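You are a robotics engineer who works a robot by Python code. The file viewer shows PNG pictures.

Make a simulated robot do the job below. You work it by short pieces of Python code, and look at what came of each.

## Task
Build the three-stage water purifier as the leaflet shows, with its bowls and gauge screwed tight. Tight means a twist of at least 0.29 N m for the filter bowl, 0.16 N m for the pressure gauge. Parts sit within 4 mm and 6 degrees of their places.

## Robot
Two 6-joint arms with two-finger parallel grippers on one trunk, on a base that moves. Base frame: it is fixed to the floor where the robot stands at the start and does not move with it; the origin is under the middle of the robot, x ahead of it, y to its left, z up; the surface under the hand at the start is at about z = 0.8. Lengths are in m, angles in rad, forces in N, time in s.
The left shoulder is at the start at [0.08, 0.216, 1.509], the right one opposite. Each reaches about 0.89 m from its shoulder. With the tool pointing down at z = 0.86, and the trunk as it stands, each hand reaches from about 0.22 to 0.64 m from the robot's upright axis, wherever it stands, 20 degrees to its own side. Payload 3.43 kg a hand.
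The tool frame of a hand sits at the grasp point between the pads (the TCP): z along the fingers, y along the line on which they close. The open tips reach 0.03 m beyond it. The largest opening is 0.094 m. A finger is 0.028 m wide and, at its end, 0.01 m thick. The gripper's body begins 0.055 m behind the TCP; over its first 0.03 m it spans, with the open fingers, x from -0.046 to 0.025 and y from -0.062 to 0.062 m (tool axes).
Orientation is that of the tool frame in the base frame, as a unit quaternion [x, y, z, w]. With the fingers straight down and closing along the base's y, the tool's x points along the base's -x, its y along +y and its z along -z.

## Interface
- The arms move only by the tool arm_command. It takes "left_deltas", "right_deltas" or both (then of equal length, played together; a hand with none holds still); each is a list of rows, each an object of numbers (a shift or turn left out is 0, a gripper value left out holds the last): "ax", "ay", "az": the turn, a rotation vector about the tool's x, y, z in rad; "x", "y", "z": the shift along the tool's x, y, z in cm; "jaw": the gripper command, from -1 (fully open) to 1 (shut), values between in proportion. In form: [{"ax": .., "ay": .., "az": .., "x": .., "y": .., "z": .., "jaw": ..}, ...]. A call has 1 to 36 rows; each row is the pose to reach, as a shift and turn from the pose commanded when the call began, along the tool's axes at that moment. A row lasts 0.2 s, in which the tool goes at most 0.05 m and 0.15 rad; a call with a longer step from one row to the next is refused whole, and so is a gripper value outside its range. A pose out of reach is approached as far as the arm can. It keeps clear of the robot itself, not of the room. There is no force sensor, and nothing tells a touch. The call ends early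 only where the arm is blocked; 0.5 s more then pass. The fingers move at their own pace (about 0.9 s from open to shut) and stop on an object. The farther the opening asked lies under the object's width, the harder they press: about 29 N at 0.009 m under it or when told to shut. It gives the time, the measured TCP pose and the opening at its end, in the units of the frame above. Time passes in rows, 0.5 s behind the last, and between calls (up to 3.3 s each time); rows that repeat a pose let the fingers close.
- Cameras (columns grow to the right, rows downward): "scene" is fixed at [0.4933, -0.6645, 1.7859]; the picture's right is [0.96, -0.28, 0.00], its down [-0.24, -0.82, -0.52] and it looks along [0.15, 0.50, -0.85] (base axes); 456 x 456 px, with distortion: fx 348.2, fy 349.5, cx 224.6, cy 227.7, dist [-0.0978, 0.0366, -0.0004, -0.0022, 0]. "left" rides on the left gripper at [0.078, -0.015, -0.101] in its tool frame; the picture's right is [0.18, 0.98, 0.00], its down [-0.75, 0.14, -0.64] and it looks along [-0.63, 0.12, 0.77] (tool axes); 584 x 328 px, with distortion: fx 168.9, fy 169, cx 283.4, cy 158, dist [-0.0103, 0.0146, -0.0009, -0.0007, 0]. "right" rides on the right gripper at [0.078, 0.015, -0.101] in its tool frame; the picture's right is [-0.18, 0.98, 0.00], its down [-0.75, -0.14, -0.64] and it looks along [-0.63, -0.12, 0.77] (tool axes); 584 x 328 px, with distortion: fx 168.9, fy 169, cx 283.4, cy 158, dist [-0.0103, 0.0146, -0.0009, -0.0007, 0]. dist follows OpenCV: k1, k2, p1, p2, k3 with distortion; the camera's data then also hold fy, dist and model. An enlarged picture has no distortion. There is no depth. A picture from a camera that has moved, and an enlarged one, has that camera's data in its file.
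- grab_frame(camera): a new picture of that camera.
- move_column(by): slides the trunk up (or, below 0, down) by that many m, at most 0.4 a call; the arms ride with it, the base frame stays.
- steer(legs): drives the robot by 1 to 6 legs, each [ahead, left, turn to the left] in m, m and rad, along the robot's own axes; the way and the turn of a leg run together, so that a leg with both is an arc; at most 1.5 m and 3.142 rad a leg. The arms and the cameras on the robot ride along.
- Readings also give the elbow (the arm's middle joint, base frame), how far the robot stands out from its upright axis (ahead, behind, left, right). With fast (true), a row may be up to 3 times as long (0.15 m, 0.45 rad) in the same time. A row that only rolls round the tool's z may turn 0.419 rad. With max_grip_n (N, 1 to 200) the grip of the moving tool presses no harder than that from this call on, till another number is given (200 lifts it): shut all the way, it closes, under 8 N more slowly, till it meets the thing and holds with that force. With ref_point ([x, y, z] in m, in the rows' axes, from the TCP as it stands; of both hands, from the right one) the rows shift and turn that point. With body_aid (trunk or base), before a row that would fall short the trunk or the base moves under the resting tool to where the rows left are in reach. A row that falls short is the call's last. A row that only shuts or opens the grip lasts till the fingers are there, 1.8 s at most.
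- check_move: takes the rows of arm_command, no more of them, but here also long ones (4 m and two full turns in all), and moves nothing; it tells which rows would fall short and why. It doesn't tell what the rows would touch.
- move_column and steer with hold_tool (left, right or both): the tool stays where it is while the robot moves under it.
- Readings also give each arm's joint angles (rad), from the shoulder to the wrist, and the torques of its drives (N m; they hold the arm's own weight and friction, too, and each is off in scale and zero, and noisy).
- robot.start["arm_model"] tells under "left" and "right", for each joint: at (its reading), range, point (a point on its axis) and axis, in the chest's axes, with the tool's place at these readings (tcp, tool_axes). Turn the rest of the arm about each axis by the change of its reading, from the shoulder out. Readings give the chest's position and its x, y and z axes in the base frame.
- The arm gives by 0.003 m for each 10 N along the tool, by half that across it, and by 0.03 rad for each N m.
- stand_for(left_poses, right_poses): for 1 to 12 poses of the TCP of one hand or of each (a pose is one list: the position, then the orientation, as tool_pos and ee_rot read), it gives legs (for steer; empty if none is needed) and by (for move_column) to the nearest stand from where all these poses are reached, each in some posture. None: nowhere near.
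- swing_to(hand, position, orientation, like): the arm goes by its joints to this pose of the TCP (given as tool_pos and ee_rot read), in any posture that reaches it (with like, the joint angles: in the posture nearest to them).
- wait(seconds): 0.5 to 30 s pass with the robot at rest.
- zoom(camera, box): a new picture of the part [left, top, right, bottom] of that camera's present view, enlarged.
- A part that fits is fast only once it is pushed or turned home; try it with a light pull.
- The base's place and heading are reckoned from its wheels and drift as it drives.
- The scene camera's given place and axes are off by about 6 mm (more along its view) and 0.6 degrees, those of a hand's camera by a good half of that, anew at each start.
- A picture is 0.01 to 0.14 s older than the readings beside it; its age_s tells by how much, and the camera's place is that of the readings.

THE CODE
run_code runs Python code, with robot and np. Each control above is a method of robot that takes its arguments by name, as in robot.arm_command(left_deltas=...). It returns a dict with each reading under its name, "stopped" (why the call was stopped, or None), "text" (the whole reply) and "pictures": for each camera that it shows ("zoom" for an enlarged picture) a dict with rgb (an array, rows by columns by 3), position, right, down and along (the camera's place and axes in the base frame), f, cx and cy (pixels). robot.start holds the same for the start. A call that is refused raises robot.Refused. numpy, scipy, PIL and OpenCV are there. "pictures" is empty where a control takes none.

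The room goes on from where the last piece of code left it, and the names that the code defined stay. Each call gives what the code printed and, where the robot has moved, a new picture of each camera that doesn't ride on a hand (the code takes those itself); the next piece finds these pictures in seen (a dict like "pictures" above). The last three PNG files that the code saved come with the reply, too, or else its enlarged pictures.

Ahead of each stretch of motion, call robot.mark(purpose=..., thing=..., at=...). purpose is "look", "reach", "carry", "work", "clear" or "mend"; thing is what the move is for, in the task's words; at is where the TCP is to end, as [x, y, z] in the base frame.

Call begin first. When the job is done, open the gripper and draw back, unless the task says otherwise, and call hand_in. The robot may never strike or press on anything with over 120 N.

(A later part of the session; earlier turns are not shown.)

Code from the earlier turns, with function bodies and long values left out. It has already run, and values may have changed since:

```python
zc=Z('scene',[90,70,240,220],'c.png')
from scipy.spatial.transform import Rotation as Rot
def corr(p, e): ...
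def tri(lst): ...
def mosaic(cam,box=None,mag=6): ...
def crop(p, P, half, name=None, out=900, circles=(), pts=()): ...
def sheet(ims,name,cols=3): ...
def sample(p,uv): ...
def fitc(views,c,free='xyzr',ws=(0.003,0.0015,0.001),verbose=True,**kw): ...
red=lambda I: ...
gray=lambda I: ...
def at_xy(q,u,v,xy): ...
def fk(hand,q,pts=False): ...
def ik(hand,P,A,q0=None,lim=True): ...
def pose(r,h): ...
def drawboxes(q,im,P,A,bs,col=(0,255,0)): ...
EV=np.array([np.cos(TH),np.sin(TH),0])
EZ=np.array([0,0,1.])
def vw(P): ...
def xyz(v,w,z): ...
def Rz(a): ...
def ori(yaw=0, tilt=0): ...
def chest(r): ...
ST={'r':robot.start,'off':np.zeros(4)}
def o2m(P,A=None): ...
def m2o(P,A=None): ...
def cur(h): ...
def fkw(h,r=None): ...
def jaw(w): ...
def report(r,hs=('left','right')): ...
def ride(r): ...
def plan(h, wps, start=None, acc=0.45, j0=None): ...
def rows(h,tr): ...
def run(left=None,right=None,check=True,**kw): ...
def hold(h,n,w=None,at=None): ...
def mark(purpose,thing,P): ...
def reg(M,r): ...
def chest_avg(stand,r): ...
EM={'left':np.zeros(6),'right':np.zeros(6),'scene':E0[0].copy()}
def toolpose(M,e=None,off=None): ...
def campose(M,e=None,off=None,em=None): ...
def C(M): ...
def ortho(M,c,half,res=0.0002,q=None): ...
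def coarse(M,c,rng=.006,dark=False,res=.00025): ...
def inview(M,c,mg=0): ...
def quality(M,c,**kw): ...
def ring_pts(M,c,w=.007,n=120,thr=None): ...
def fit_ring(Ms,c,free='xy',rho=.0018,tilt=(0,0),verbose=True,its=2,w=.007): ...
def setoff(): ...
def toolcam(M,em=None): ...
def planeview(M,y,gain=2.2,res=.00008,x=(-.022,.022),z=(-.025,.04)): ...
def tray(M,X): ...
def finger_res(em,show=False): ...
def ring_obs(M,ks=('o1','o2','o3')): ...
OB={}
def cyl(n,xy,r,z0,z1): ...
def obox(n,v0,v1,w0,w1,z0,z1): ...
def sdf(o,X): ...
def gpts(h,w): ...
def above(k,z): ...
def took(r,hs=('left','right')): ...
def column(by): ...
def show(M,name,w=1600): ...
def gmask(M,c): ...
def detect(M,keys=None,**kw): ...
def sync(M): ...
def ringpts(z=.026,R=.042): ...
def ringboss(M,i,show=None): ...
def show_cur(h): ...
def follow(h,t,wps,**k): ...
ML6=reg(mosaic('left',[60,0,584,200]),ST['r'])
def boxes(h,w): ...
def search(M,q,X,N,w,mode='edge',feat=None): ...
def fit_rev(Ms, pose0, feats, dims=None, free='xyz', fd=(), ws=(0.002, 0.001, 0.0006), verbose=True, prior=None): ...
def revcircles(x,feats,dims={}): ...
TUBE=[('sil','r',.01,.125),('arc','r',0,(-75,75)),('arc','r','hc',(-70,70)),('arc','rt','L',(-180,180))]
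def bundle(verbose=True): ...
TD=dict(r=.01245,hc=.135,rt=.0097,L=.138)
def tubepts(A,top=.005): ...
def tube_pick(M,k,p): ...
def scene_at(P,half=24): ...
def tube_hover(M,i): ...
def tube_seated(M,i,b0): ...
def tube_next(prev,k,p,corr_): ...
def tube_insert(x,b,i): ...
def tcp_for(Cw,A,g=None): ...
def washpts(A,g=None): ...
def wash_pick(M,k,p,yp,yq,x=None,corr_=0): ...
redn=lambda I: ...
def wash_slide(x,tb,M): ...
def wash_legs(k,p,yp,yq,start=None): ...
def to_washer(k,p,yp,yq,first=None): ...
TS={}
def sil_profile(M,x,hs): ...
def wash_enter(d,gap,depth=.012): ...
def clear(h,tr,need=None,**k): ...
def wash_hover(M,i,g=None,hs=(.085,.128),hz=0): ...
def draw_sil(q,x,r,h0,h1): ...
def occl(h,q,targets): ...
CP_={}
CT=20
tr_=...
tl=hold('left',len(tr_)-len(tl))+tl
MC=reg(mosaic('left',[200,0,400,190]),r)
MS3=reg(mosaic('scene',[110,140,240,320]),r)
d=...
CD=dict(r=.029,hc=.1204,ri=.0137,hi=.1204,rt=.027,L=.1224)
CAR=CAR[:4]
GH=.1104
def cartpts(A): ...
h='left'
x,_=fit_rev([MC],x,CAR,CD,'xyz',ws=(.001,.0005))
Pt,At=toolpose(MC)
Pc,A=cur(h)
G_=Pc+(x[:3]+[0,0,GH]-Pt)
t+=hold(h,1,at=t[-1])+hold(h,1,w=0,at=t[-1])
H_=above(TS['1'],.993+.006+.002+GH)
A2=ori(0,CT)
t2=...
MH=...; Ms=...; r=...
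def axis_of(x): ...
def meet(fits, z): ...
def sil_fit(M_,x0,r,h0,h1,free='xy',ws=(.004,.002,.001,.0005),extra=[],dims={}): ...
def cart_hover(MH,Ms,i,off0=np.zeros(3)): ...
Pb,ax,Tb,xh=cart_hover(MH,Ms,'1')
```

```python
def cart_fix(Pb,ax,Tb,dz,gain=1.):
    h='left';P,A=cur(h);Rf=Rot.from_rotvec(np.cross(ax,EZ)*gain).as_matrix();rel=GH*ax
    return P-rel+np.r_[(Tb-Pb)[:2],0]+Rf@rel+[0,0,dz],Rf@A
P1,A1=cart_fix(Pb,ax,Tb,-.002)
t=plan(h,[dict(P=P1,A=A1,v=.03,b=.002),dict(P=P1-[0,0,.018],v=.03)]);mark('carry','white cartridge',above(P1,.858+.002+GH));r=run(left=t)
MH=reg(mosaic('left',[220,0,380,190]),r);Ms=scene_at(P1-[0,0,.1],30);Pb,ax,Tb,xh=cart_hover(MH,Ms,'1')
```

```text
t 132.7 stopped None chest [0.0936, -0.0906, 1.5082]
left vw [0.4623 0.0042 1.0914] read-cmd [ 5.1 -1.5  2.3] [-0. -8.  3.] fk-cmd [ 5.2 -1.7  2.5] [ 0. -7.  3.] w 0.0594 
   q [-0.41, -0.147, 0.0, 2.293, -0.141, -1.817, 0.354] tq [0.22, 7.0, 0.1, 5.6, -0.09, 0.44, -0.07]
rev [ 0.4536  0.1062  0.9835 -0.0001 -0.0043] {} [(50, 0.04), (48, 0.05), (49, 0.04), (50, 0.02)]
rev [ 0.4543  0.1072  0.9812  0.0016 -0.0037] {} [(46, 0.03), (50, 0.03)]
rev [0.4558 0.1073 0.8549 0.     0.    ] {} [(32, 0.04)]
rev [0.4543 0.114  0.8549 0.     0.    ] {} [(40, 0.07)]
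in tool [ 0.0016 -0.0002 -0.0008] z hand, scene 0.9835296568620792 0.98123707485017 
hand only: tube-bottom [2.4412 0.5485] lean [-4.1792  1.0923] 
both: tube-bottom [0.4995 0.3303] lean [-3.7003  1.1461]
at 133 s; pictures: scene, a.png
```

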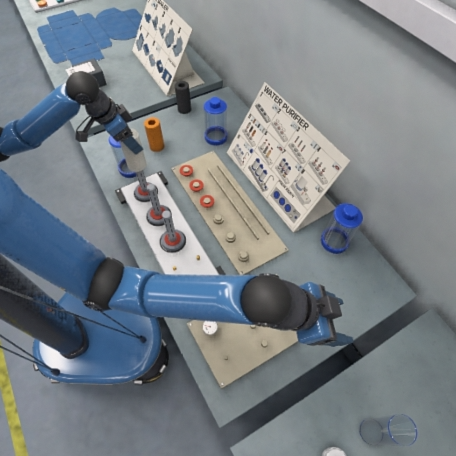

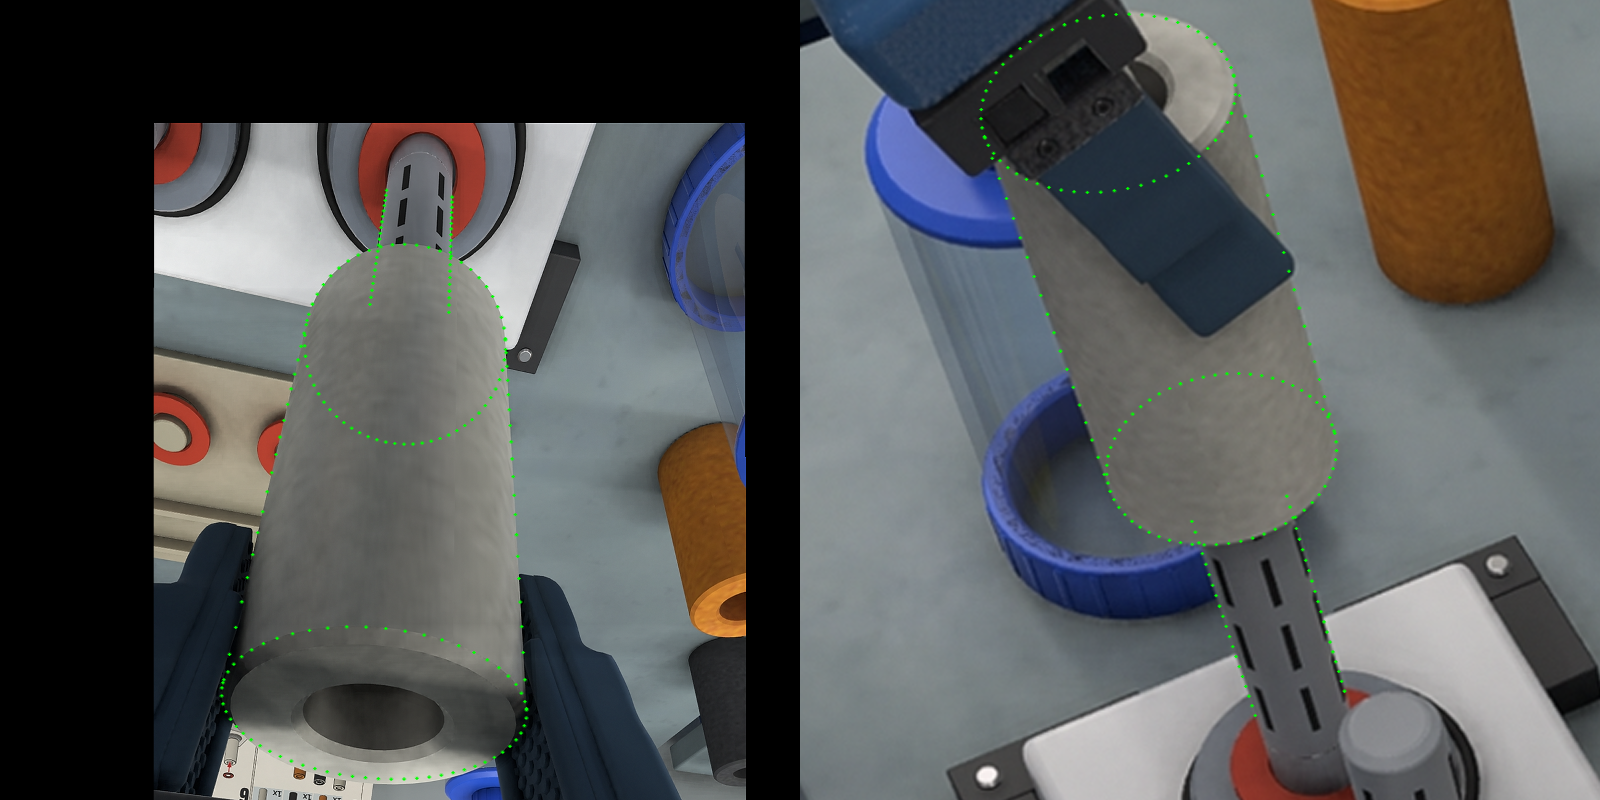

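```python
clear('right',[(cur('right')[0]-[0,0,.123],cur('right')[1],0)],dz=-.123)
mark('carry','white cartridge',cur(h)[0]-[0,0,.122]);r=column(-.122)
def cart_seat(i):
    M=reg(mosaic('left',[220,0,380,190]),ST['r']);Ms=scene_at(TS[i][:3]+[0,0,.07],36);Pt,At=toolpose(M)
    xs,_=fit_rev([Ms],np.r_[TS[i][:2],.86],[('sil','r',.004,.06),CAR[1]],CD,'xz',ws=(.004,.002,.001,.0005));print('lower edge z (0.860 when home)',xs[2])
    sheet([crop(M,TS[i][:3]+[0,0,.08],.1,out=750),crop(Ms,TS[i][:3]+[0,0,.06],.1,out=750,circles=revcircles(xs,CAR[1:2],CD))],'a.png',2)
cart_seat('1')
```

```text
right 1 rows; ik err 0.0000 q4min 1.70 q6max 1.30 q7 -0.3 -0.3 ['tap:43mm plate@0', 'stem:128mm plate@0', 'cap:173mm finger@0', 'gauge:178mm forearm@0']
t 134.6 stopped None chest [0.0945, -0.0893, 1.3901]
left vw [0.4623 0.0042 0.9694] read-cmd [ 5.7 -1.   2.6] [ 2. -8.  4.] fk-cmd [ 6.3 -0.4  4.2] [ 1. -8.  2.] w 0.0594 
   q [-0.41, -0.15, 0.0, 2.288, -0.141, -1.808, 0.354] tq [0.39, 6.08, 0.22, 5.67, 0.01, 0.34, -0.01]
right vw [ 0.61  -0.7    1.028] read-cmd [ 1.7 -3.3  3.2] [-0.  2.  9.] fk-cmd [ 2.5 -2.2  4.7] [-0.  1.  7.] w 0.0635 
   q [0.773, 0.358, 0.0, 1.693, 0.248, -1.304, -0.314] tq [-0.78, 13.94, 0.38, 8.62, 0.4, 0.76, -0.09]
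rev [0.4551 0.1068 0.8605 0.     0.    ] {} [(36, 0.04), (35, 0.03)]
lower edge z (0.860 when home) 0.8605434081446511
at 135 s; pictures: scene, a.png
```

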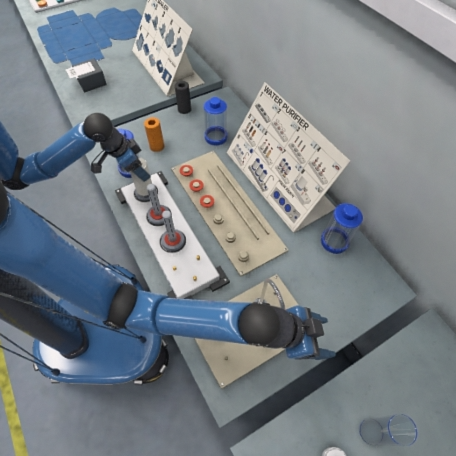

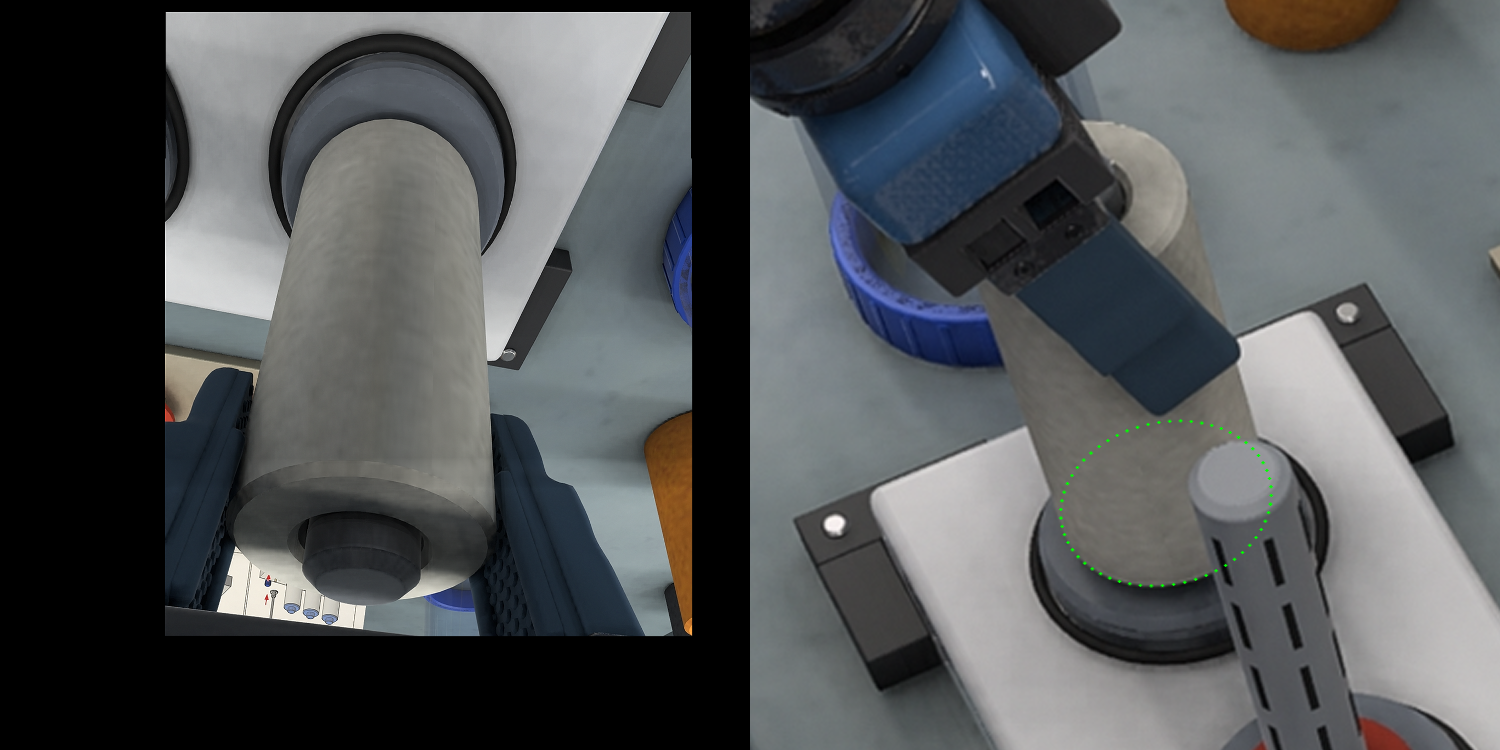

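```python
P,A=cur(h);mark('work','white cartridge',P)
r1=run(left=[(P-[0,0,.002],A,1)]*2);r2=run(left=[(P,A,1),(P+[0,0,.002],A,1)])
print('elbow torque push/pull',r1['left_joint torques'][3],r2['left_joint torques'][3]);cart_seat('1')
```

```text
t 135.1 stopped None chest [0.0941, -0.0896, 1.3902]
left vw [0.4623 0.0042 0.9674] read-cmd [ 4.8 -0.9  3.2] [  2. -10.   4.] fk-cmd [ 5.  -0.4  6. ] [ 1. -9.  3.] w 0.0594 
   q [-0.41, -0.154, 0.0, 2.29, -0.141, -1.805, 0.356] tq [0.4, 3.71, 0.0, 4.29, 0.02, 0.07, -0.07]
t 135.8 stopped None chest [0.0945, -0.0892, 1.39]
left vw [0.4623 0.0042 0.9714] read-cmd [ 5.5 -1.2  2.2] [ 1. -4.  4.] fk-cmd [ 5.5 -0.2  3.2] [ 1. -7.  2.] w 0.0594 
   q [-0.41, -0.15, 0.0, 2.292, -0.141, -1.813, 0.354] tq [0.15, 8.06, 0.37, 5.46, -0.07, 0.37, -0.1]
elbow torque push/pull 4.29 5.46
rev [0.4545 0.1068 0.8606 0.     0.    ] {} [(38, 0.06), (35, 0.03)]
lower edge z (0.860 when home) 0.8605803636057071
at 136 s; pictures: scene, a.png
```

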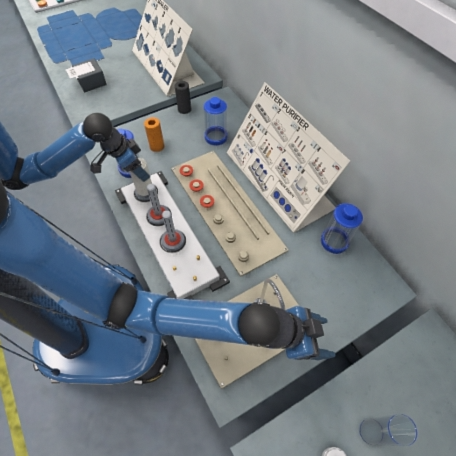

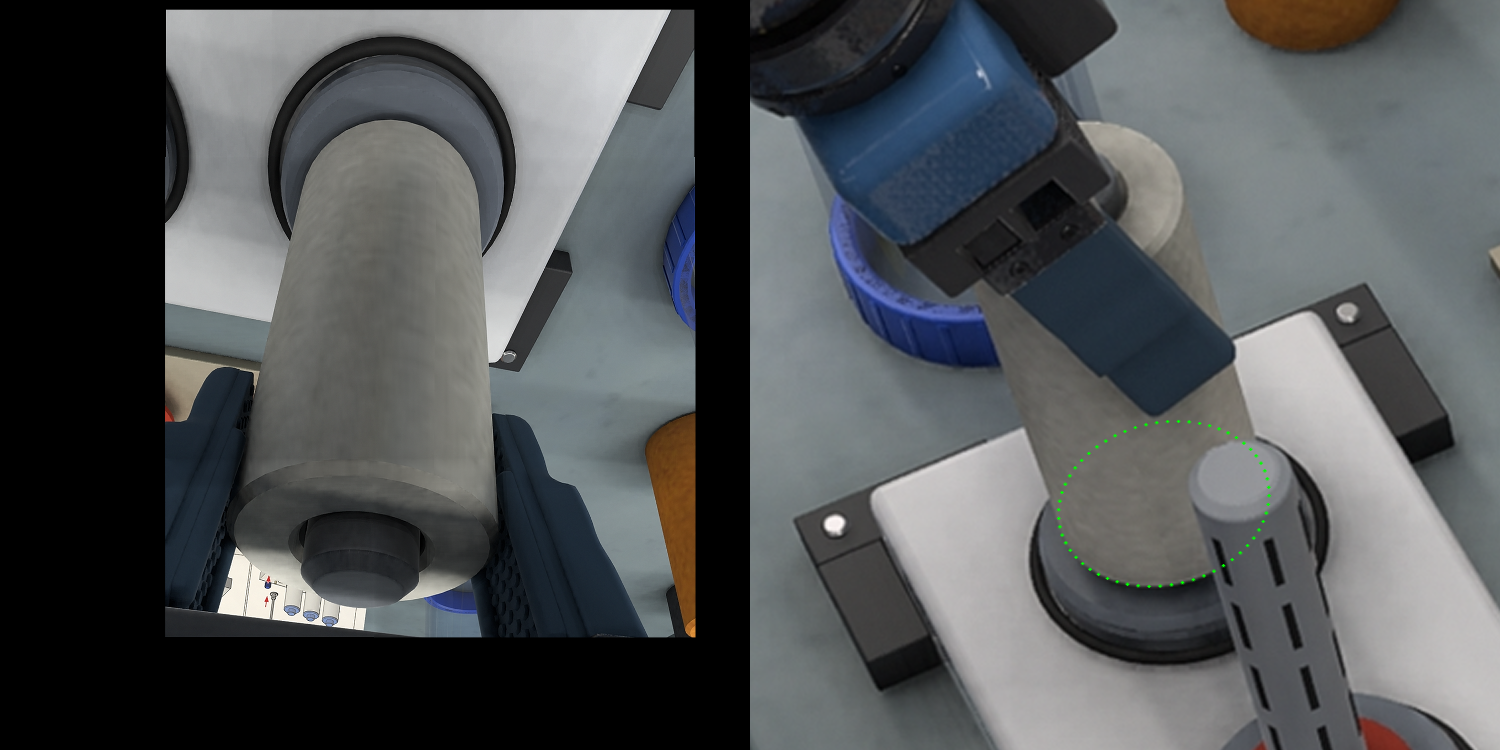

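```python
k_=ML6['rgb'].shape[1]/1600;Pn=tri([(C(ML6),835*k_,311*k_),(corr(zc,EM['scene']),472/2,166/2)]);print('neighbour leaflet corner',vw(Pn))
pv=vw(Pn);obox('leaflet2',pv[0]-.01,pv[0]+.2,pv[1]-.01,pv[1]+.42,.8,1.08)
cyl('cart1',TS['1'],.029,.85,.983)
for k in('black','orange'): cyl(k,CP_[k],.029,.8,.927)
for k in('w4','w5','w6'): OB.pop(k,None)
P,A=cur(h);CT=26;LOFF=np.array([-.0045,.0005,-.002])
t=hold(h,1,w=.08);t+=follow(h,t,[dict(P=P+.012*EV+[0,0,.035],A=ori(0,24),v=.12,b=.02),dict(P=xyz(.60,.04,1.03),A=ori(5,CT),b=.07),dict(P=xyz(.74,.30,1.01),A=ori(18,CT),b=.05),dict(P=above(CP_['black'],.975)+LOFF,A=ori(20,CT),v=.15)])
clear(h,t,top=5);clear(h,[(above(CP_['black'],z),ori(20,CT),jaw(.08)) for z in(.95,.913)],skip=['black'])
mark('reach','black cartridge',t[-1][0]);r=run(left=t)
MC=reg(mosaic('left',[210,0,390,180]),r)
x,_=fit_rev([MC],np.r_[CP_['black'][:2],.8045],CAR,CD,'xyz',ws=(.005,.003,.0015,.0008,.0005));print(CP_['black'])
q=draw_sil(crop(MC,x[:3]+[0,0,.08],.08,out=800,circles=revcircles(x,CAR,CD)),x,.029,0,.12);Ms=scene_at(TS['1'][:3]+[0,0,.07],36)
sheet([q,crop(Ms,TS['1'][:3]+[0,0,.06],.1,out=800,circles=revcircles(TS['1'],TUBE[2:],TD))],'a.png',2)
```

```text
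neighbour leaflet corner [0.7647 0.4893 0.8034]
left 19 rows; ik err 0.0000 q4min 0.92 q6max 1.84 q7 -0.04 0.35 ['cart1:8mm finger@3', 'black:16mm finger@18', 'tube1:24mm finger@3', 'knobA:41mm forearm@11', 'tube2:44mm finger@0']
left 2 rows; ik err 0.0000 q4min 0.62 q6max 1.14 q7 -0.04 -0.04 ['leaflet2:57mm finger@0', 'table:73mm finger@1', 'orange:80mm camera@1', 'knobA:96mm forearm@1']
t 140.5 stopped None chest [0.0942, -0.0893, 1.3901]
left vw [0.7865 0.3662 0.973 ] read-cmd [ 2.1 -0.4 -0.1] [ 0. -3.  1.] fk-cmd [2.8 1.  2.5] [ 1. -3.  2.] w 0.0801 
   q [0.384, 0.775, 0.0, 0.918, 0.017, -1.237, -0.037] tq [0.11, 26.36, 0.0, 6.14, -0.01, 0.43, 0.01]
rev [0.6877 0.5334 0.8078 0.     0.    ] {} [(40, 0.05), (17, 0.05), (48, 0.04), (50, 0.02)]
[0.6886 0.5331 0.8021 0.     0.    ]
at 141 s; pictures: scene, a.png
```

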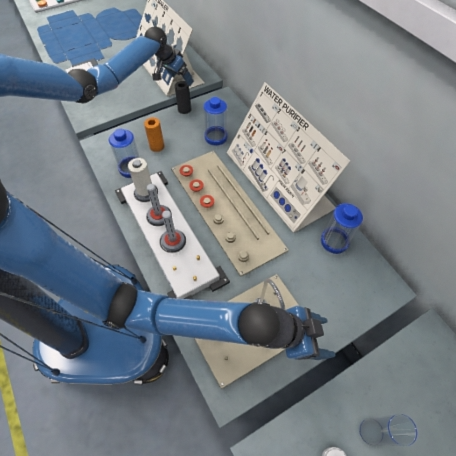

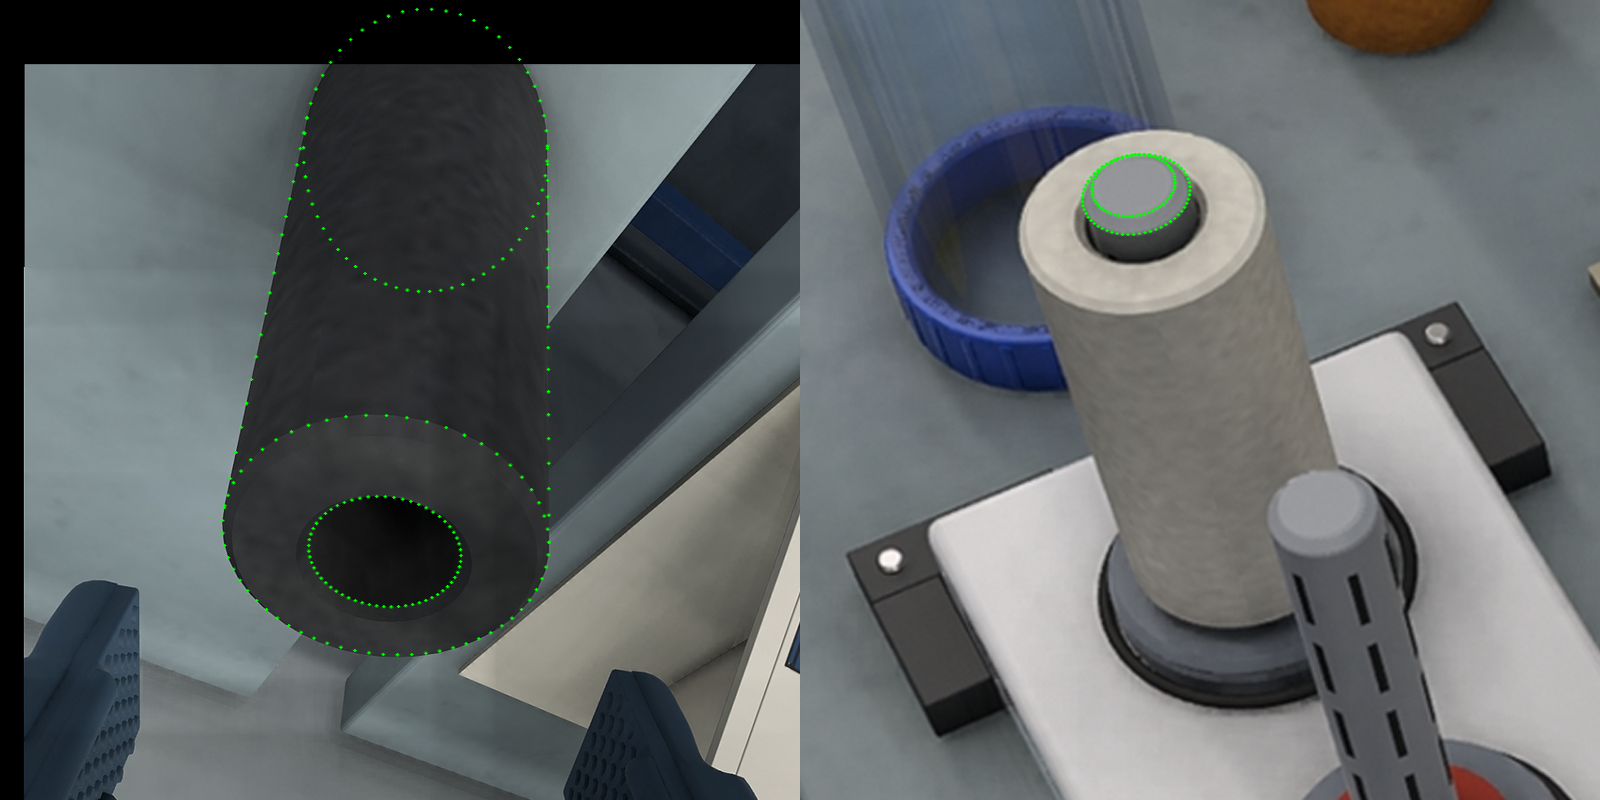

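```python
def cart_pick(MC,x,name,i,via,yaw2=0):
    h='left';Pt,At=toolpose(MC);Pc,A=cur(h);G_=Pc+(x[:3]+[0,0,GH]-Pt);print((G_-Pc)*1e3)
    t=plan(h,[dict(P=above(G_,Pc[2]-.02),v=.12,b=.01),dict(P=G_,v=.1)]);t+=hold(h,1,at=t[-1])+hold(h,1,w=0,at=t[-1])
    up=float(ST['r']['trunk travel left (down, up)'][1]);up=.122;H_=above(TS[i],1.1114)+np.array([-.0055,.001,-.001]);A2=ori(yaw2,CT)
    t2=plan(h,via+[dict(P=above(H_,1.128),A=A2,b=.012),dict(P=H_,v=.06)],start=(G_+[0,0,up],A),j0=1.)
    OB.pop(name);clear(h,t[:-1]);clear(h,[(P,A_,jaw(.058)) for P,A_,_ in t2],held=cartpts(A),dz=up)
    mark('reach',name+' cartridge',G_);r=run(left=t,max_grip_n=15)
    if not(r and .054<r['left_gripper_width']<.062): return
    mark('carry',name+' cartridge',H_);column(up);r=run(left=t2)
    return reg(mosaic('left',[220,0,380,190]),r),scene_at(H_-[0,0,.09],30)
MH,Ms=cart_pick(MC,x,'black','2',[dict(P=xyz(.70,.24,1.10),A=ori(14,CT),b=.08),dict(P=xyz(.55,0,1.135),A=ori(3,CT),b=.06)],yaw2=-5)
def cart_hover(MH,Ms,i,hh=(.05,.085)):
    Pt,At=toolpose(MH)
    xh,_=fit_rev([MH],Pt-[0,0,GH],[('sil','r',.004,.07),CAR[1],CAR[2],('arc','ri','hi',(100,260))],CD,'xyzab',ws=(.005,.003,.0015,.0008,.0005))
    xs,_=fit_rev([Ms],xh,[('sil','r',.004,.075),CAR[1]],CD,'xyzab',ws=(.004,.002,.001,.0005),prior=lambda z,D:np.r_[(z[:3]-xh[:3])/.02,(z[3:]-xh[3:])/.1])
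    th=sil_fit(MH,np.r_[TS[i][:2],.8549],TD['r'],*hh,ws=(.003,.0015,.0007));ts=TS[i]
    Pb,ax=meet([(MH,xh),(Ms,xs)],xh[2]);Tb,_=meet([(MH,th),(Ms,ts)],xh[2])
    print('in tool',At.T@(xh[:3]+GH*axis_of(xh)-Pt),'z hand, scene',xh[2],xs[2],'\nhand only: tube-bottom',vw(th[:3]-xh[:3])[:2]*1e3,'lean',vw(axis_of(xh))[:2]*1e3,'\nboth: tube-bottom',vw(Tb-Pb)[:2]*1e3,'lean',vw(ax)[:2]*1e3)
    sheet([draw_sil(draw_sil(crop(M_,xh[:3]+[0,0,.02],s_,out=800,circles=revcircles(x_,CAR[1:3],CD)),x_,.029,0,.12),t_,TD['r'],.02,.1) for M_,x_,t_,s_ in((MH,xh,th,.09),(Ms,xs,ts,.09))],'a.png',2)
    return Pb,ax,Tb,xh,xs
Pb,ax,Tb,xh,xs=cart_hover(MH,Ms,'2',(.078,.098))
```

```text
[  1.3106  -0.5624 -59.1401]
left 6 rows; ik err 0.0000 q4min 0.66 q6max 1.21 q7 -0.04 -0.04 ['leaflet2:56mm finger@0', 'table:74mm finger@4', 'orange:78mm camera@4', 'knobA:93mm forearm@4']
left 19 rows; ik err 0.0000 q4min 0.75 q6max 1.83 q7 -0.04 0.55 ['tube2:5mm held@18', 'tube1:35mm held@13', 'cart1:37mm held@14', 'orange:68mm held@6']
t 143.3 stopped None chest [0.0941, -0.0894, 1.3901]
left vw [0.7876 0.3654 0.9139] read-cmd [4.  0.7 1.2] [ 3. -5.  2.] fk-cmd [4.4 0.6 2.8] [ 3. -3. -1.] w 0.0592 
   q [0.38, 0.815, 0.0, 0.656, 0.017, -1.014, -0.04] tq [-0.13, 26.55, 0.2, 5.74, 0.04, 0.32, -0.08]
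t 145.3 stopped None chest [0.0934, -0.0901, 1.5078]
left vw [0.7876 0.3654 1.0359] read-cmd [4.2 1.1 0.2] [ 2. -3.  2.] fk-cmd [ 3.  -0.6 -0.3] [ 1. -2.  0.] w 0.059 
   q [0.38, 0.81, 0.0, 0.672, 0.017, -1.026, -0.038] tq [0.23, 29.26, 0.44, 6.79, 0.03, 0.54, -0.11]
right vw [ 0.61 -0.7   1.15] read-cmd [ 2.6 -1.6  1.3] [-1.  4.  6.] fk-cmd [ 0.8 -1.9  0.6] [0. 5. 9.] w 0.0635 
   q [0.771, 0.358, 0.0, 1.696, 0.246, -1.311, -0.312] tq [-1.1, 14.93, 0.41, 9.25, 0.3, 0.62, 0.01]
t 149.6 stopped None chest [0.0929, -0.0906, 1.5078]
left vw [ 0.462  -0.1056  1.1104] read-cmd [4.5 1.9 1.9] [-7. -4.  5.] fk-cmd [ 2.5 -0.1  1.6] [-7. -4.  6.] w 0.059 
   q [-0.74, -0.033, 0.0, 2.213, -0.274, -1.796, 0.545] tq [0.76, 10.73, 0.33, 6.6, -0.2, 0.44, -0.09]
rev [ 0.4758  0.0002  1.0011 -0.0081 -0.0037] {} [(50, 0.08), (50, 0.05), (48, 0.04), (50, 0.02)]
rev [ 0.4777  0.0026  0.997  -0.0027 -0.0045] {} [(46, 0.02), (46, 0.03)]
rev [ 0.476  -0.0003  0.8549  0.      0.    ] {} [(43, 0.05)]
in tool [ 0.0019 -0.0001 -0.0001] z hand, scene 1.001115097489013 0.9969613830173303 
hand only: tube-bottom [ 0.087  -0.5604] lean [-1.7427  8.7576] 
both: tube-bottom [ 1.5048 -0.589 ] lean [-2.7565  8.7342]
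at 150 s; pictures: scene, a.png
```

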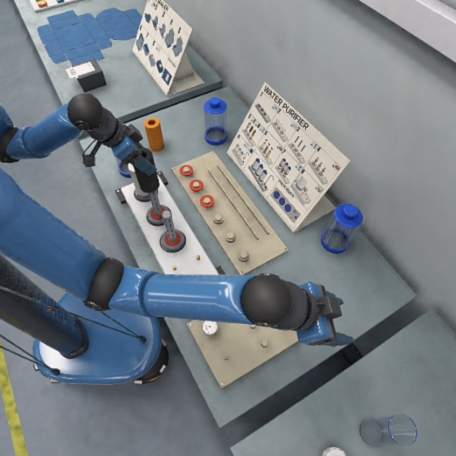

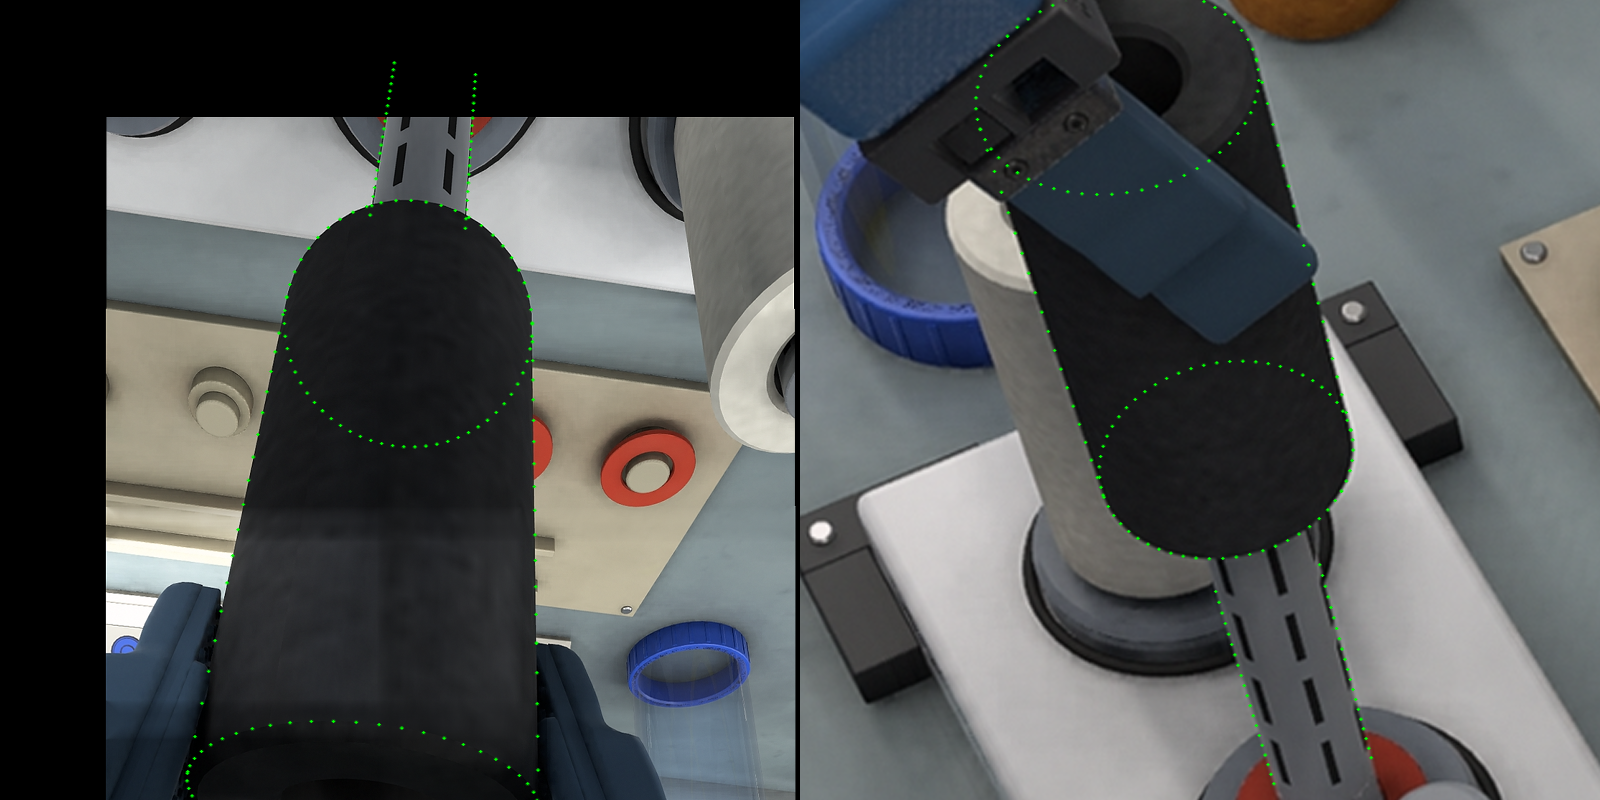

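```python
P1,A1=cart_fix(Pb,ax,Tb,-.001,.8)
t=plan(h,[dict(P=P1,A=A1,v=.02,b=.001),dict(P=P1-[0,0,.016],v=.03)]);mark('carry','black cartridge',above(P1,.858+.002+GH));r=run(left=t)
MH=reg(mosaic('left',[220,0,380,190]),r);Ms=scene_at(P1-[0,0,.1],30);Pb,ax,Tb,xh,xs=cart_hover(MH,Ms,'2',(.06,.08))
```

```text
t 150.7 stopped None chest [0.0929, -0.0905, 1.5078]
left vw [ 0.4637 -0.107   1.0934] read-cmd [5.3 0.3 1.1] [-4. -3.  6.] fk-cmd [ 3.7 -1.   2.1] [-3. -3.  5.] w 0.059 
   q [-0.744, -0.04, 0.0, 2.164, -0.279, -1.751, 0.557] tq [0.36, 10.79, 0.05, 6.55, -0.22, 0.53, -0.08]
rev [ 0.4785 -0.0006  0.9846  0.0025  0.0011] {} [(50, 0.07), (48, 0.05), (49, 0.03), (50, 0.02)]
rev [0.4797 0.0034 0.9805 0.0085 0.0016] {} [(45, 0.02), (47, 0.02)]
rev [ 0.478  -0.0006  0.8549  0.      0.    ] {} [(44, 0.12)]
in tool [ 0.0019 -0.0001 -0.0001] z hand, scene 0.9846332179631987 0.9805032439394145 
hand only: tube-bottom [-0.4947  0.0974] lean [ 0.5238 -2.7306] 
both: tube-bottom [-0.4028  0.1065] lean [ 0.9007 -2.7221]
at 151 s; pictures: scene, a.png
```

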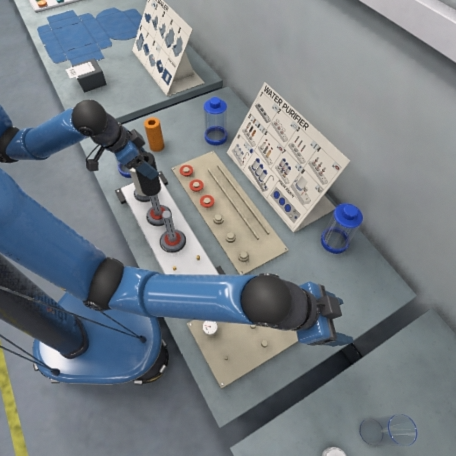

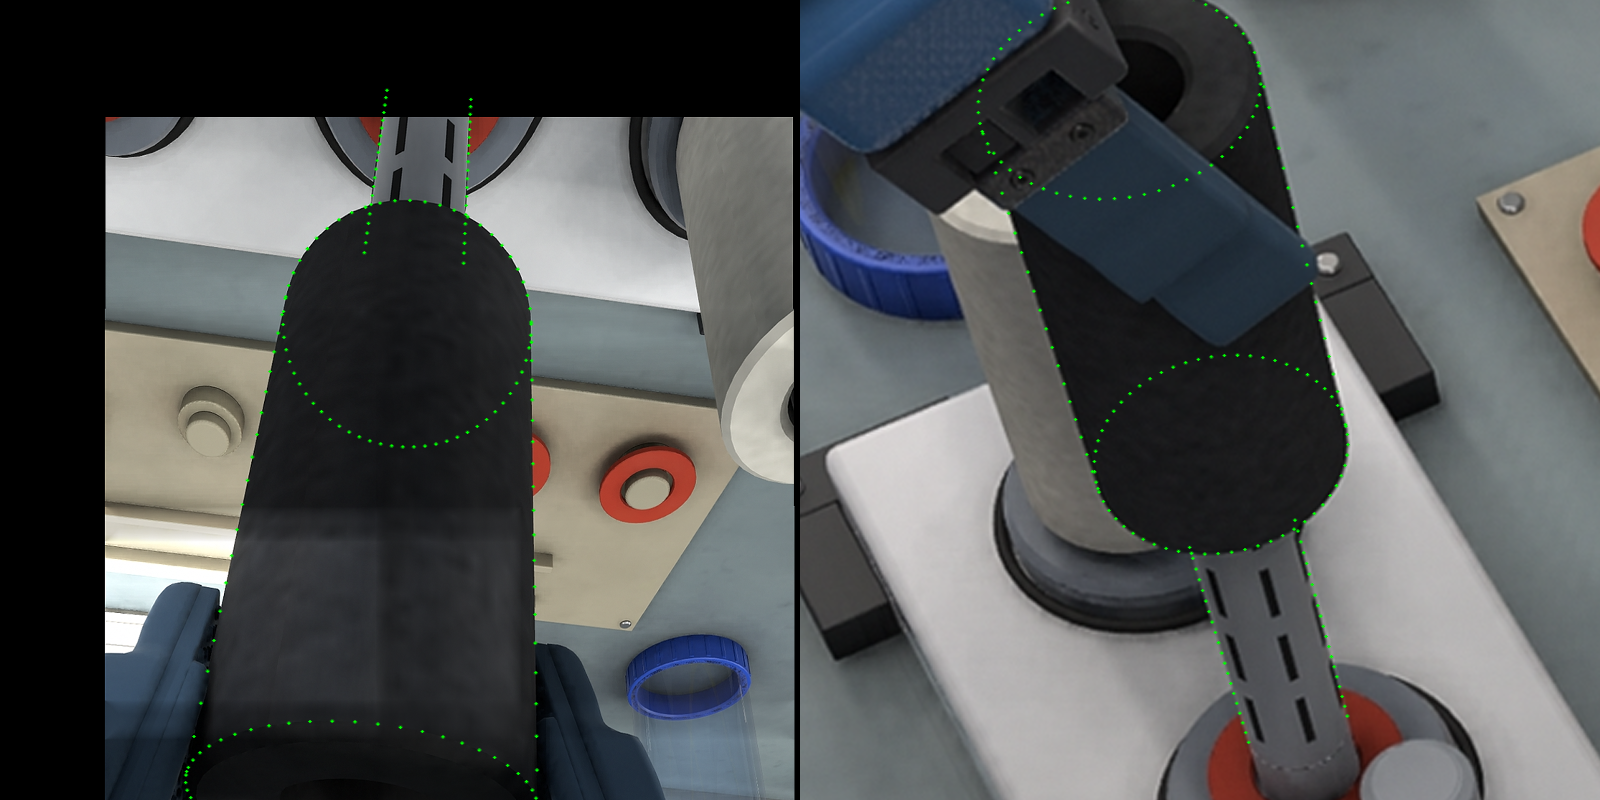

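```python
mark('carry','black cartridge',cur(h)[0]-[0,0,.124]);r=column(-.124);cart_seat('2')
cyl('cart2',TS['2'],.029,.85,.983);P,A=cur(h);CT=22
t=hold(h,1,w=.08);t+=follow(h,t,[dict(P=P+.015*EV+[0,0,.04],A=ori(-5,27),v=.12,b=.02),dict(P=xyz(.60,-.05,1.04),A=ori(-15,26),b=.06),dict(P=xyz(.63,.16,1.03),A=ori(-30,24),b=.05),dict(P=above(CP_['orange'],.985)+LOFF,A=ori(-35,CT),v=.15)])
clear(h,t,top=5);_=clear(h,[(above(CP_['orange'],z),ori(-35,CT),jaw(.08)) for z in(.95,.913)],skip=['orange'])
```

```text
t 152.8 stopped None chest [0.094, -0.0904, 1.3847]
left vw [ 0.4637 -0.107   0.9694] read-cmd [ 5.2 -0.7  2.8] [-5. -5.  5.] fk-cmd [ 4.9 -0.2  2.8] [-5. -8.  5.] w 0.059 
   q [-0.742, -0.044, 0.0, 2.166, -0.278, -1.744, 0.557] tq [0.6, 7.51, -0.03, 5.39, -0.04, 0.12, -0.05]
right vw [ 0.61  -0.7    1.026] read-cmd [ 1.1 -3.4  2.7] [-2.  2.  8.] fk-cmd [ 2.5 -2.5  2.8] [-1.  2.  8.] w 0.0635 
   q [0.771, 0.36, 0.0, 1.695, 0.246, -1.309, -0.312] tq [-0.88, 14.1, 0.46, 8.56, 0.38, 0.76, -0.1]
rev [ 0.4809 -0.0001  0.8595  0.      0.    ] {} [(44, 0.03), (40, 0.06)]
lower edge z (0.860 when home) 0.8595206264868428
left 17 rows; ik err 0.0000 q4min 1.86 q6max 1.90 q7 -0.86 0.56 ['cart2:8mm finger@3', 'tube2:23mm finger@3', 'cart1:23mm finger@2', 'orange:26mm finger@16', 'tube1:38mm finger@3']
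left 2 rows; ik err 0.0000 q4min 1.70 q6max 1.78 q7 -0.92 -0.89 ['bowlA:33mm finger@1', 'knobA:38mm forearm@1', 'table:73mm finger@1', 'board2:113mm finger@1']
at 153 s; pictures: scene, a.png
```

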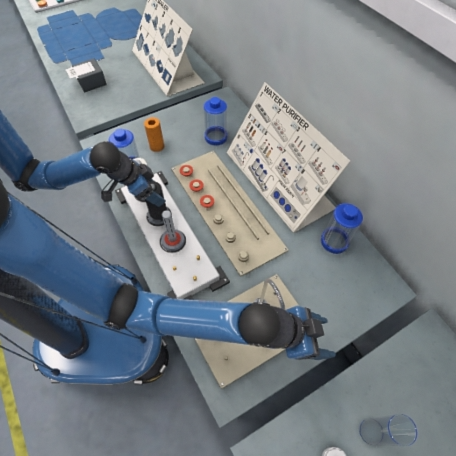

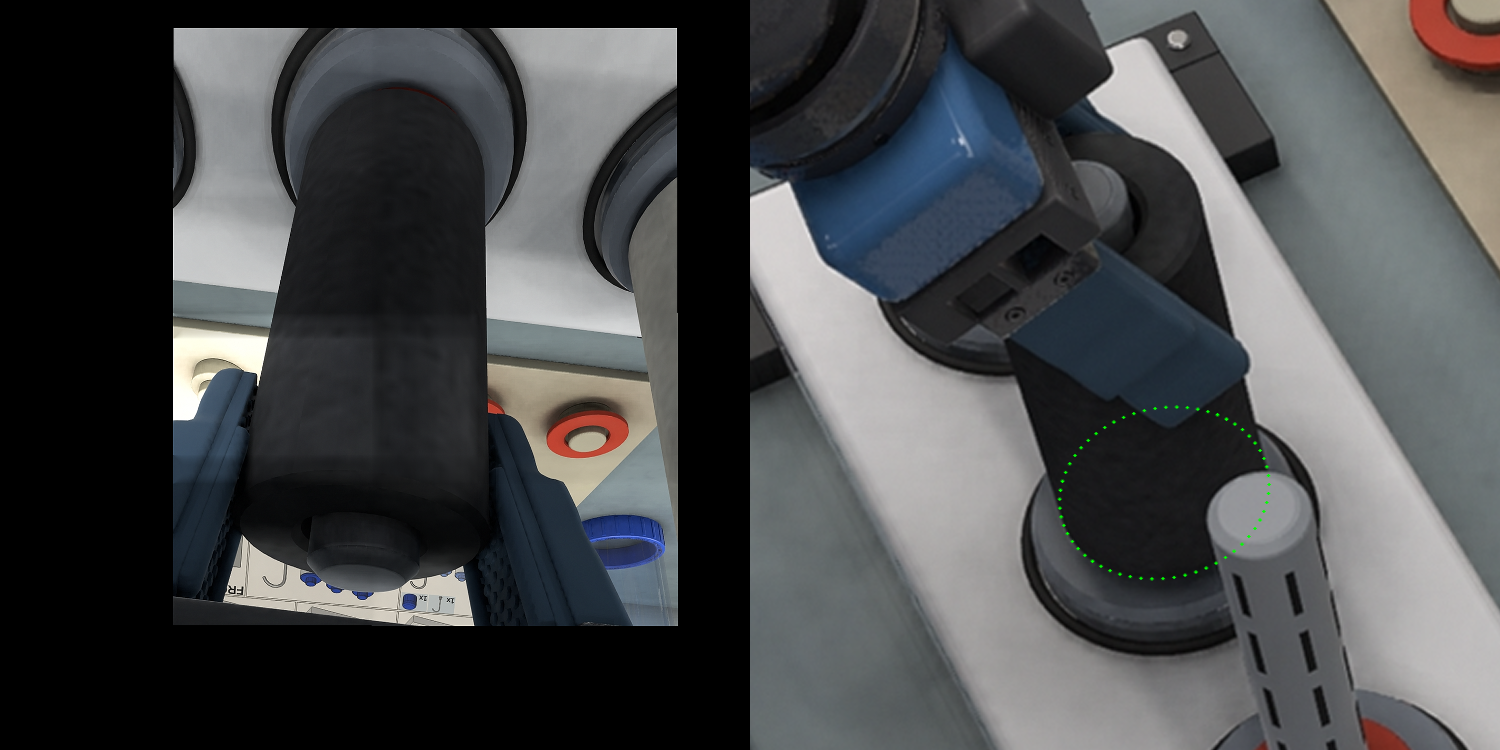

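```python
mark('reach','orange cartridge',t[-1][0]);r=run(left=t)
MC=reg(mosaic('left',[210,0,390,180]),r)
x,_=fit_rev([MC],np.r_[CP_['orange'][:2],.8045],CAR,CD,'xyz',ws=(.005,.003,.0015,.0008,.0005));print(CP_['orange'])
def tubes_now(name=None):
    Mst=reg(mosaic('scene',[120,145,190,225]),ST['r']);out={}
    for i in'123': out[i],_=fit_rev([Mst],TS[i],[('arc','rt','L',(-180,180)),('arc','r','hc',(-80,80))],TD,'xy',ws=(.002,.001,.0006),verbose=False);print(i,'moved',(out[i][:2]-TS[i][:2])*1e3)
    return Mst,out
Mst,TN=tubes_now()
sheet([draw_sil(crop(MC,x[:3]+[0,0,.08],.08,out=800,circles=revcircles(x,CAR,CD)),x,.029,0,.12),crop(Mst,TS['2'][:3]+[0,0,.1],.13,out=800,circles=sum([revcircles(TN[i],TUBE[2:],TD) for i in'123'],[]))],'a.png',2)
```

```text
t 157.0 stopped None chest [0.0944, -0.0904, 1.3846]
left vw [0.5954 0.2223 0.983 ] read-cmd [3.4 0.6 0.8] [-4. -6.  5.] fk-cmd [3.5 0.2 0.5] [-4. -7.  5.] w 0.0801 
   q [0.386, 0.248, 0.0, 1.859, 0.342, -1.869, -0.853] tq [0.02, 16.27, 0.33, 6.02, 0.17, 0.22, -0.02]
rev [0.5336 0.3518 0.8033 0.     0.    ] {} [(50, 0.02), (31, 0.05), (49, 0.02), (50, 0.02)]
[0.5347 0.3499 0.8023 0.     0.    ]
1 moved [ 0.0036 -0.1292]
2 moved [ 0.3128 -0.3942]
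3 moved [-0.1914 -0.0584]
at 157 s; pictures: scene, a.png
```

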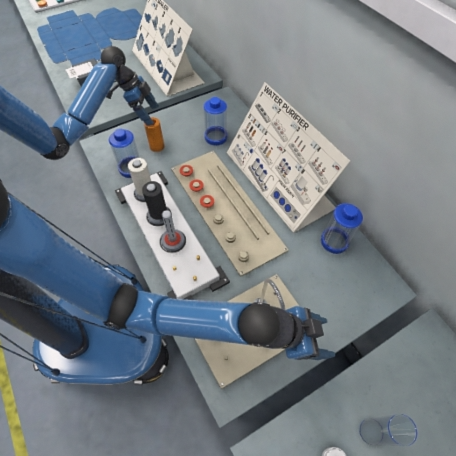

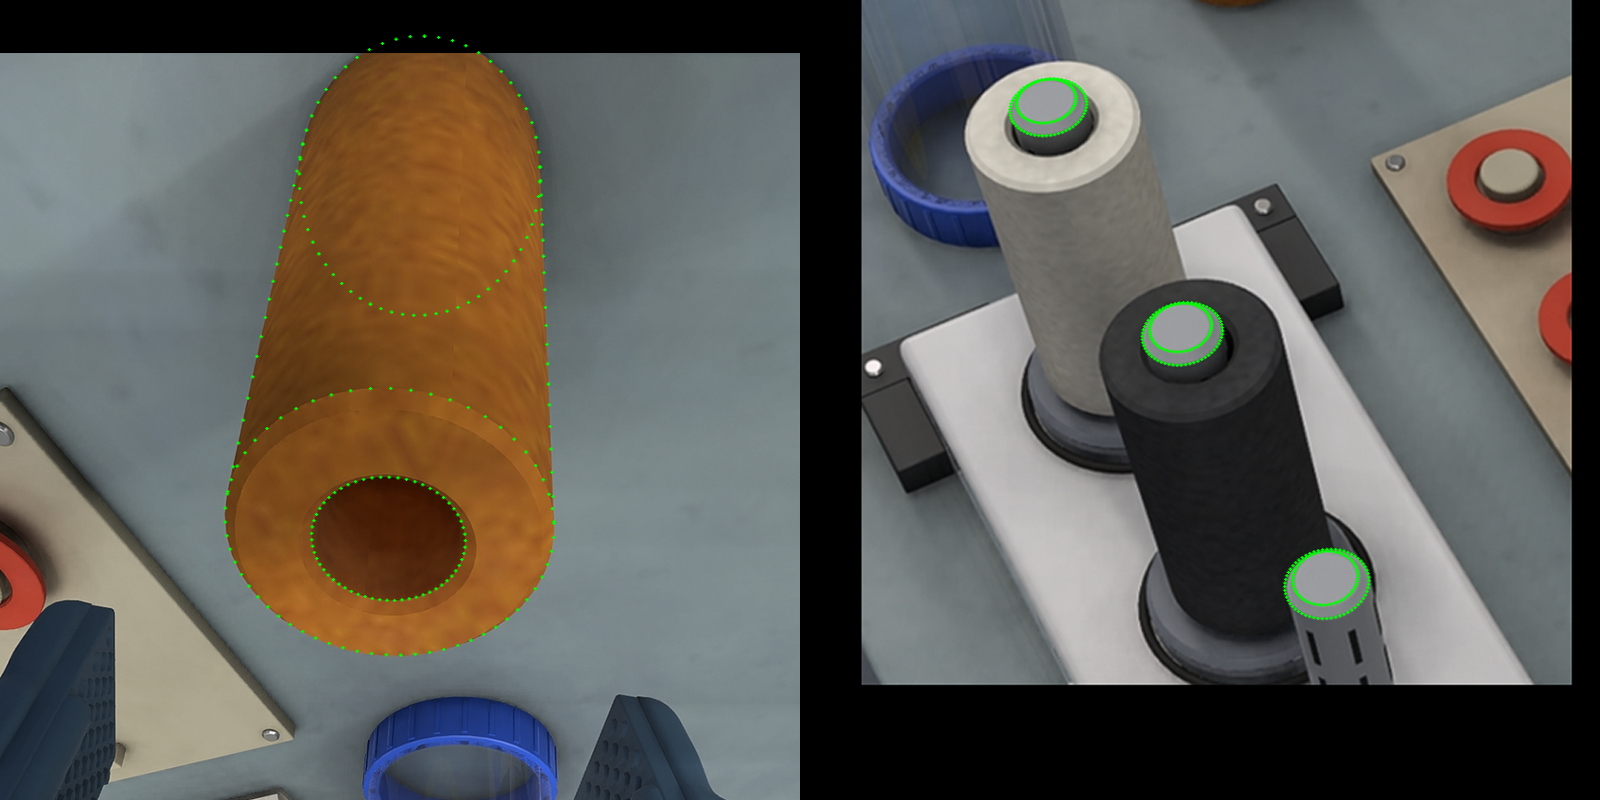

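```python
def cart_pick(MC,x,name,i,via,yaw2=0):
    h='left';Pt,At=toolpose(MC);Pc,A=cur(h);G_=Pc+(x[:3]+[0,0,GH]-Pt);print((G_-Pc)*1e3)
    t=plan(h,[dict(P=above(G_,Pc[2]-.02),v=.12,b=.01),dict(P=G_,v=.1)]);t+=hold(h,1,at=t[-1])+hold(h,1,w=0,at=t[-1])
    up=.124;H_=above(TS[i],1.1114)+np.array([-.0045,.0005,.001]);A2=ori(yaw2,CT)
    t2=plan(h,via+[dict(P=above(H_,1.128),A=A2,b=.012),dict(P=H_,v=.06)],start=(G_+[0,0,up],A),j0=1.)
    OB.pop(name,None);clear(h,t[:-1]);clear(h,[(P,A_,jaw(.058)) for P,A_,_ in t2],held=cartpts(A),dz=up)
    mark('reach',name+' cartridge',G_);r=run(left=t,max_grip_n=15)
    if not(r and .054<r['left_gripper_width']<.062): return
    mark('carry',name+' cartridge',H_);column(up);r=run(left=t2)
    return reg(mosaic('left',[220,0,380,190]),r),scene_at(H_-[0,0,.09],30)
MH,Ms=cart_pick(MC,x,'orange','3',[dict(P=xyz(.59,.12,1.10),A=ori(-32,CT),b=.07),dict(P=xyz(.55,-.12,1.135),A=ori(-22,CT),b=.07)],yaw2=-15)
Pb,ax,Tb,xh,xs=cart_hover(MH,Ms,'3',(.06,.09))
```

```text
[  0.5422   0.7482 -69.966 ]
left 6 rows; ik err 0.0000 q4min 1.71 q6max 1.86 q7 -0.93 -0.87 ['bowlA:31mm finger@3', 'knobA:40mm forearm@4', 'table:73mm finger@4', 'board2:115mm finger@4']
left 17 rows; ik err 0.0000 q4min 1.73 q6max 1.87 q7 -0.91 0.55 ['tube3:7mm held@16', 'tube2:38mm held@11', 'cart2:38mm held@12', 'bowlA:46mm held@3']
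t 159.7 stopped None chest [0.0939, -0.0904, 1.3846]
left vw [0.5961 0.2229 0.913 ] read-cmd [4.8 0.1 0.1] [-6. -4.  5.] fk-cmd [4.8 0.4 0. ] [-3. -5.  4.] w 0.0599 
   q [0.384, 0.195, 0.0, 1.7, 0.326, -1.67, -0.923] tq [0.46, 15.72, 0.0, 5.91, 0.24, 0.32, -0.07]
t 161.8 stopped None chest [0.0946, -0.0887, 1.5069]
left vw [0.5961 0.2229 1.037 ] read-cmd [ 3.8 -1.1  0. ] [-6. -4.  5.] fk-cmd [4.8 1.2 0.6] [-5. -6.  4.] w 0.0596 
   q [0.384, 0.194, 0.0, 1.709, 0.328, -1.677, -0.92] tq [0.47, 16.92, 0.3, 6.85, 0.36, 0.25, -0.06]
right vw [ 0.61 -0.7   1.15] read-cmd [ 1.3 -1.5  0.5] [-1.  4.  6.] fk-cmd [ 2.1 -0.4  1.5] [-1.  3.  8.] w 0.0635 
   q [0.771, 0.358, 0.0, 1.7, 0.246, -1.312, -0.311] tq [-1.12, 14.94, 0.41, 9.17, 0.29, 0.62, 0.0]
t 165.7 stopped None chest [0.0948, -0.0892, 1.5069]
left vw [ 0.4625 -0.2163  1.1124] read-cmd [ 4.8 -1.4  2.2] [-7. -2.  4.] fk-cmd [5.6 0.2 1.4] [-6. -3.  5.] w 0.0596 
   q [-0.901, 0.195, 0.0, 1.962, -0.232, -1.831, 0.546] tq [0.26, 15.93, 0.29, 6.56, -0.22, 0.41, -0.02]
rev [ 0.5024 -0.1079  1.0054 -0.0056 -0.0004] {} [(50, 0.05), (50, 0.05), (50, 0.02), (50, 0.02)]
rev [ 0.5044 -0.108   1.0019 -0.005  -0.0001] {} [(50, 0.01), (50, 0.02)]
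rev [ 0.5034 -0.1068  0.8549  0.      0.    ] {} [(49, 0.07)]
in tool [ 0.001   0.0001 -0.0013] z hand, scene 1.0053939658521236 1.0018860925832196 
hand only: tube-bottom [1.2112 0.887 ] lean [0.8921 5.539 ] 
both: tube-bottom [-0.4276  1.1299] lean [1.1701 5.4979]
at 166 s; pictures: scene, a.png
```

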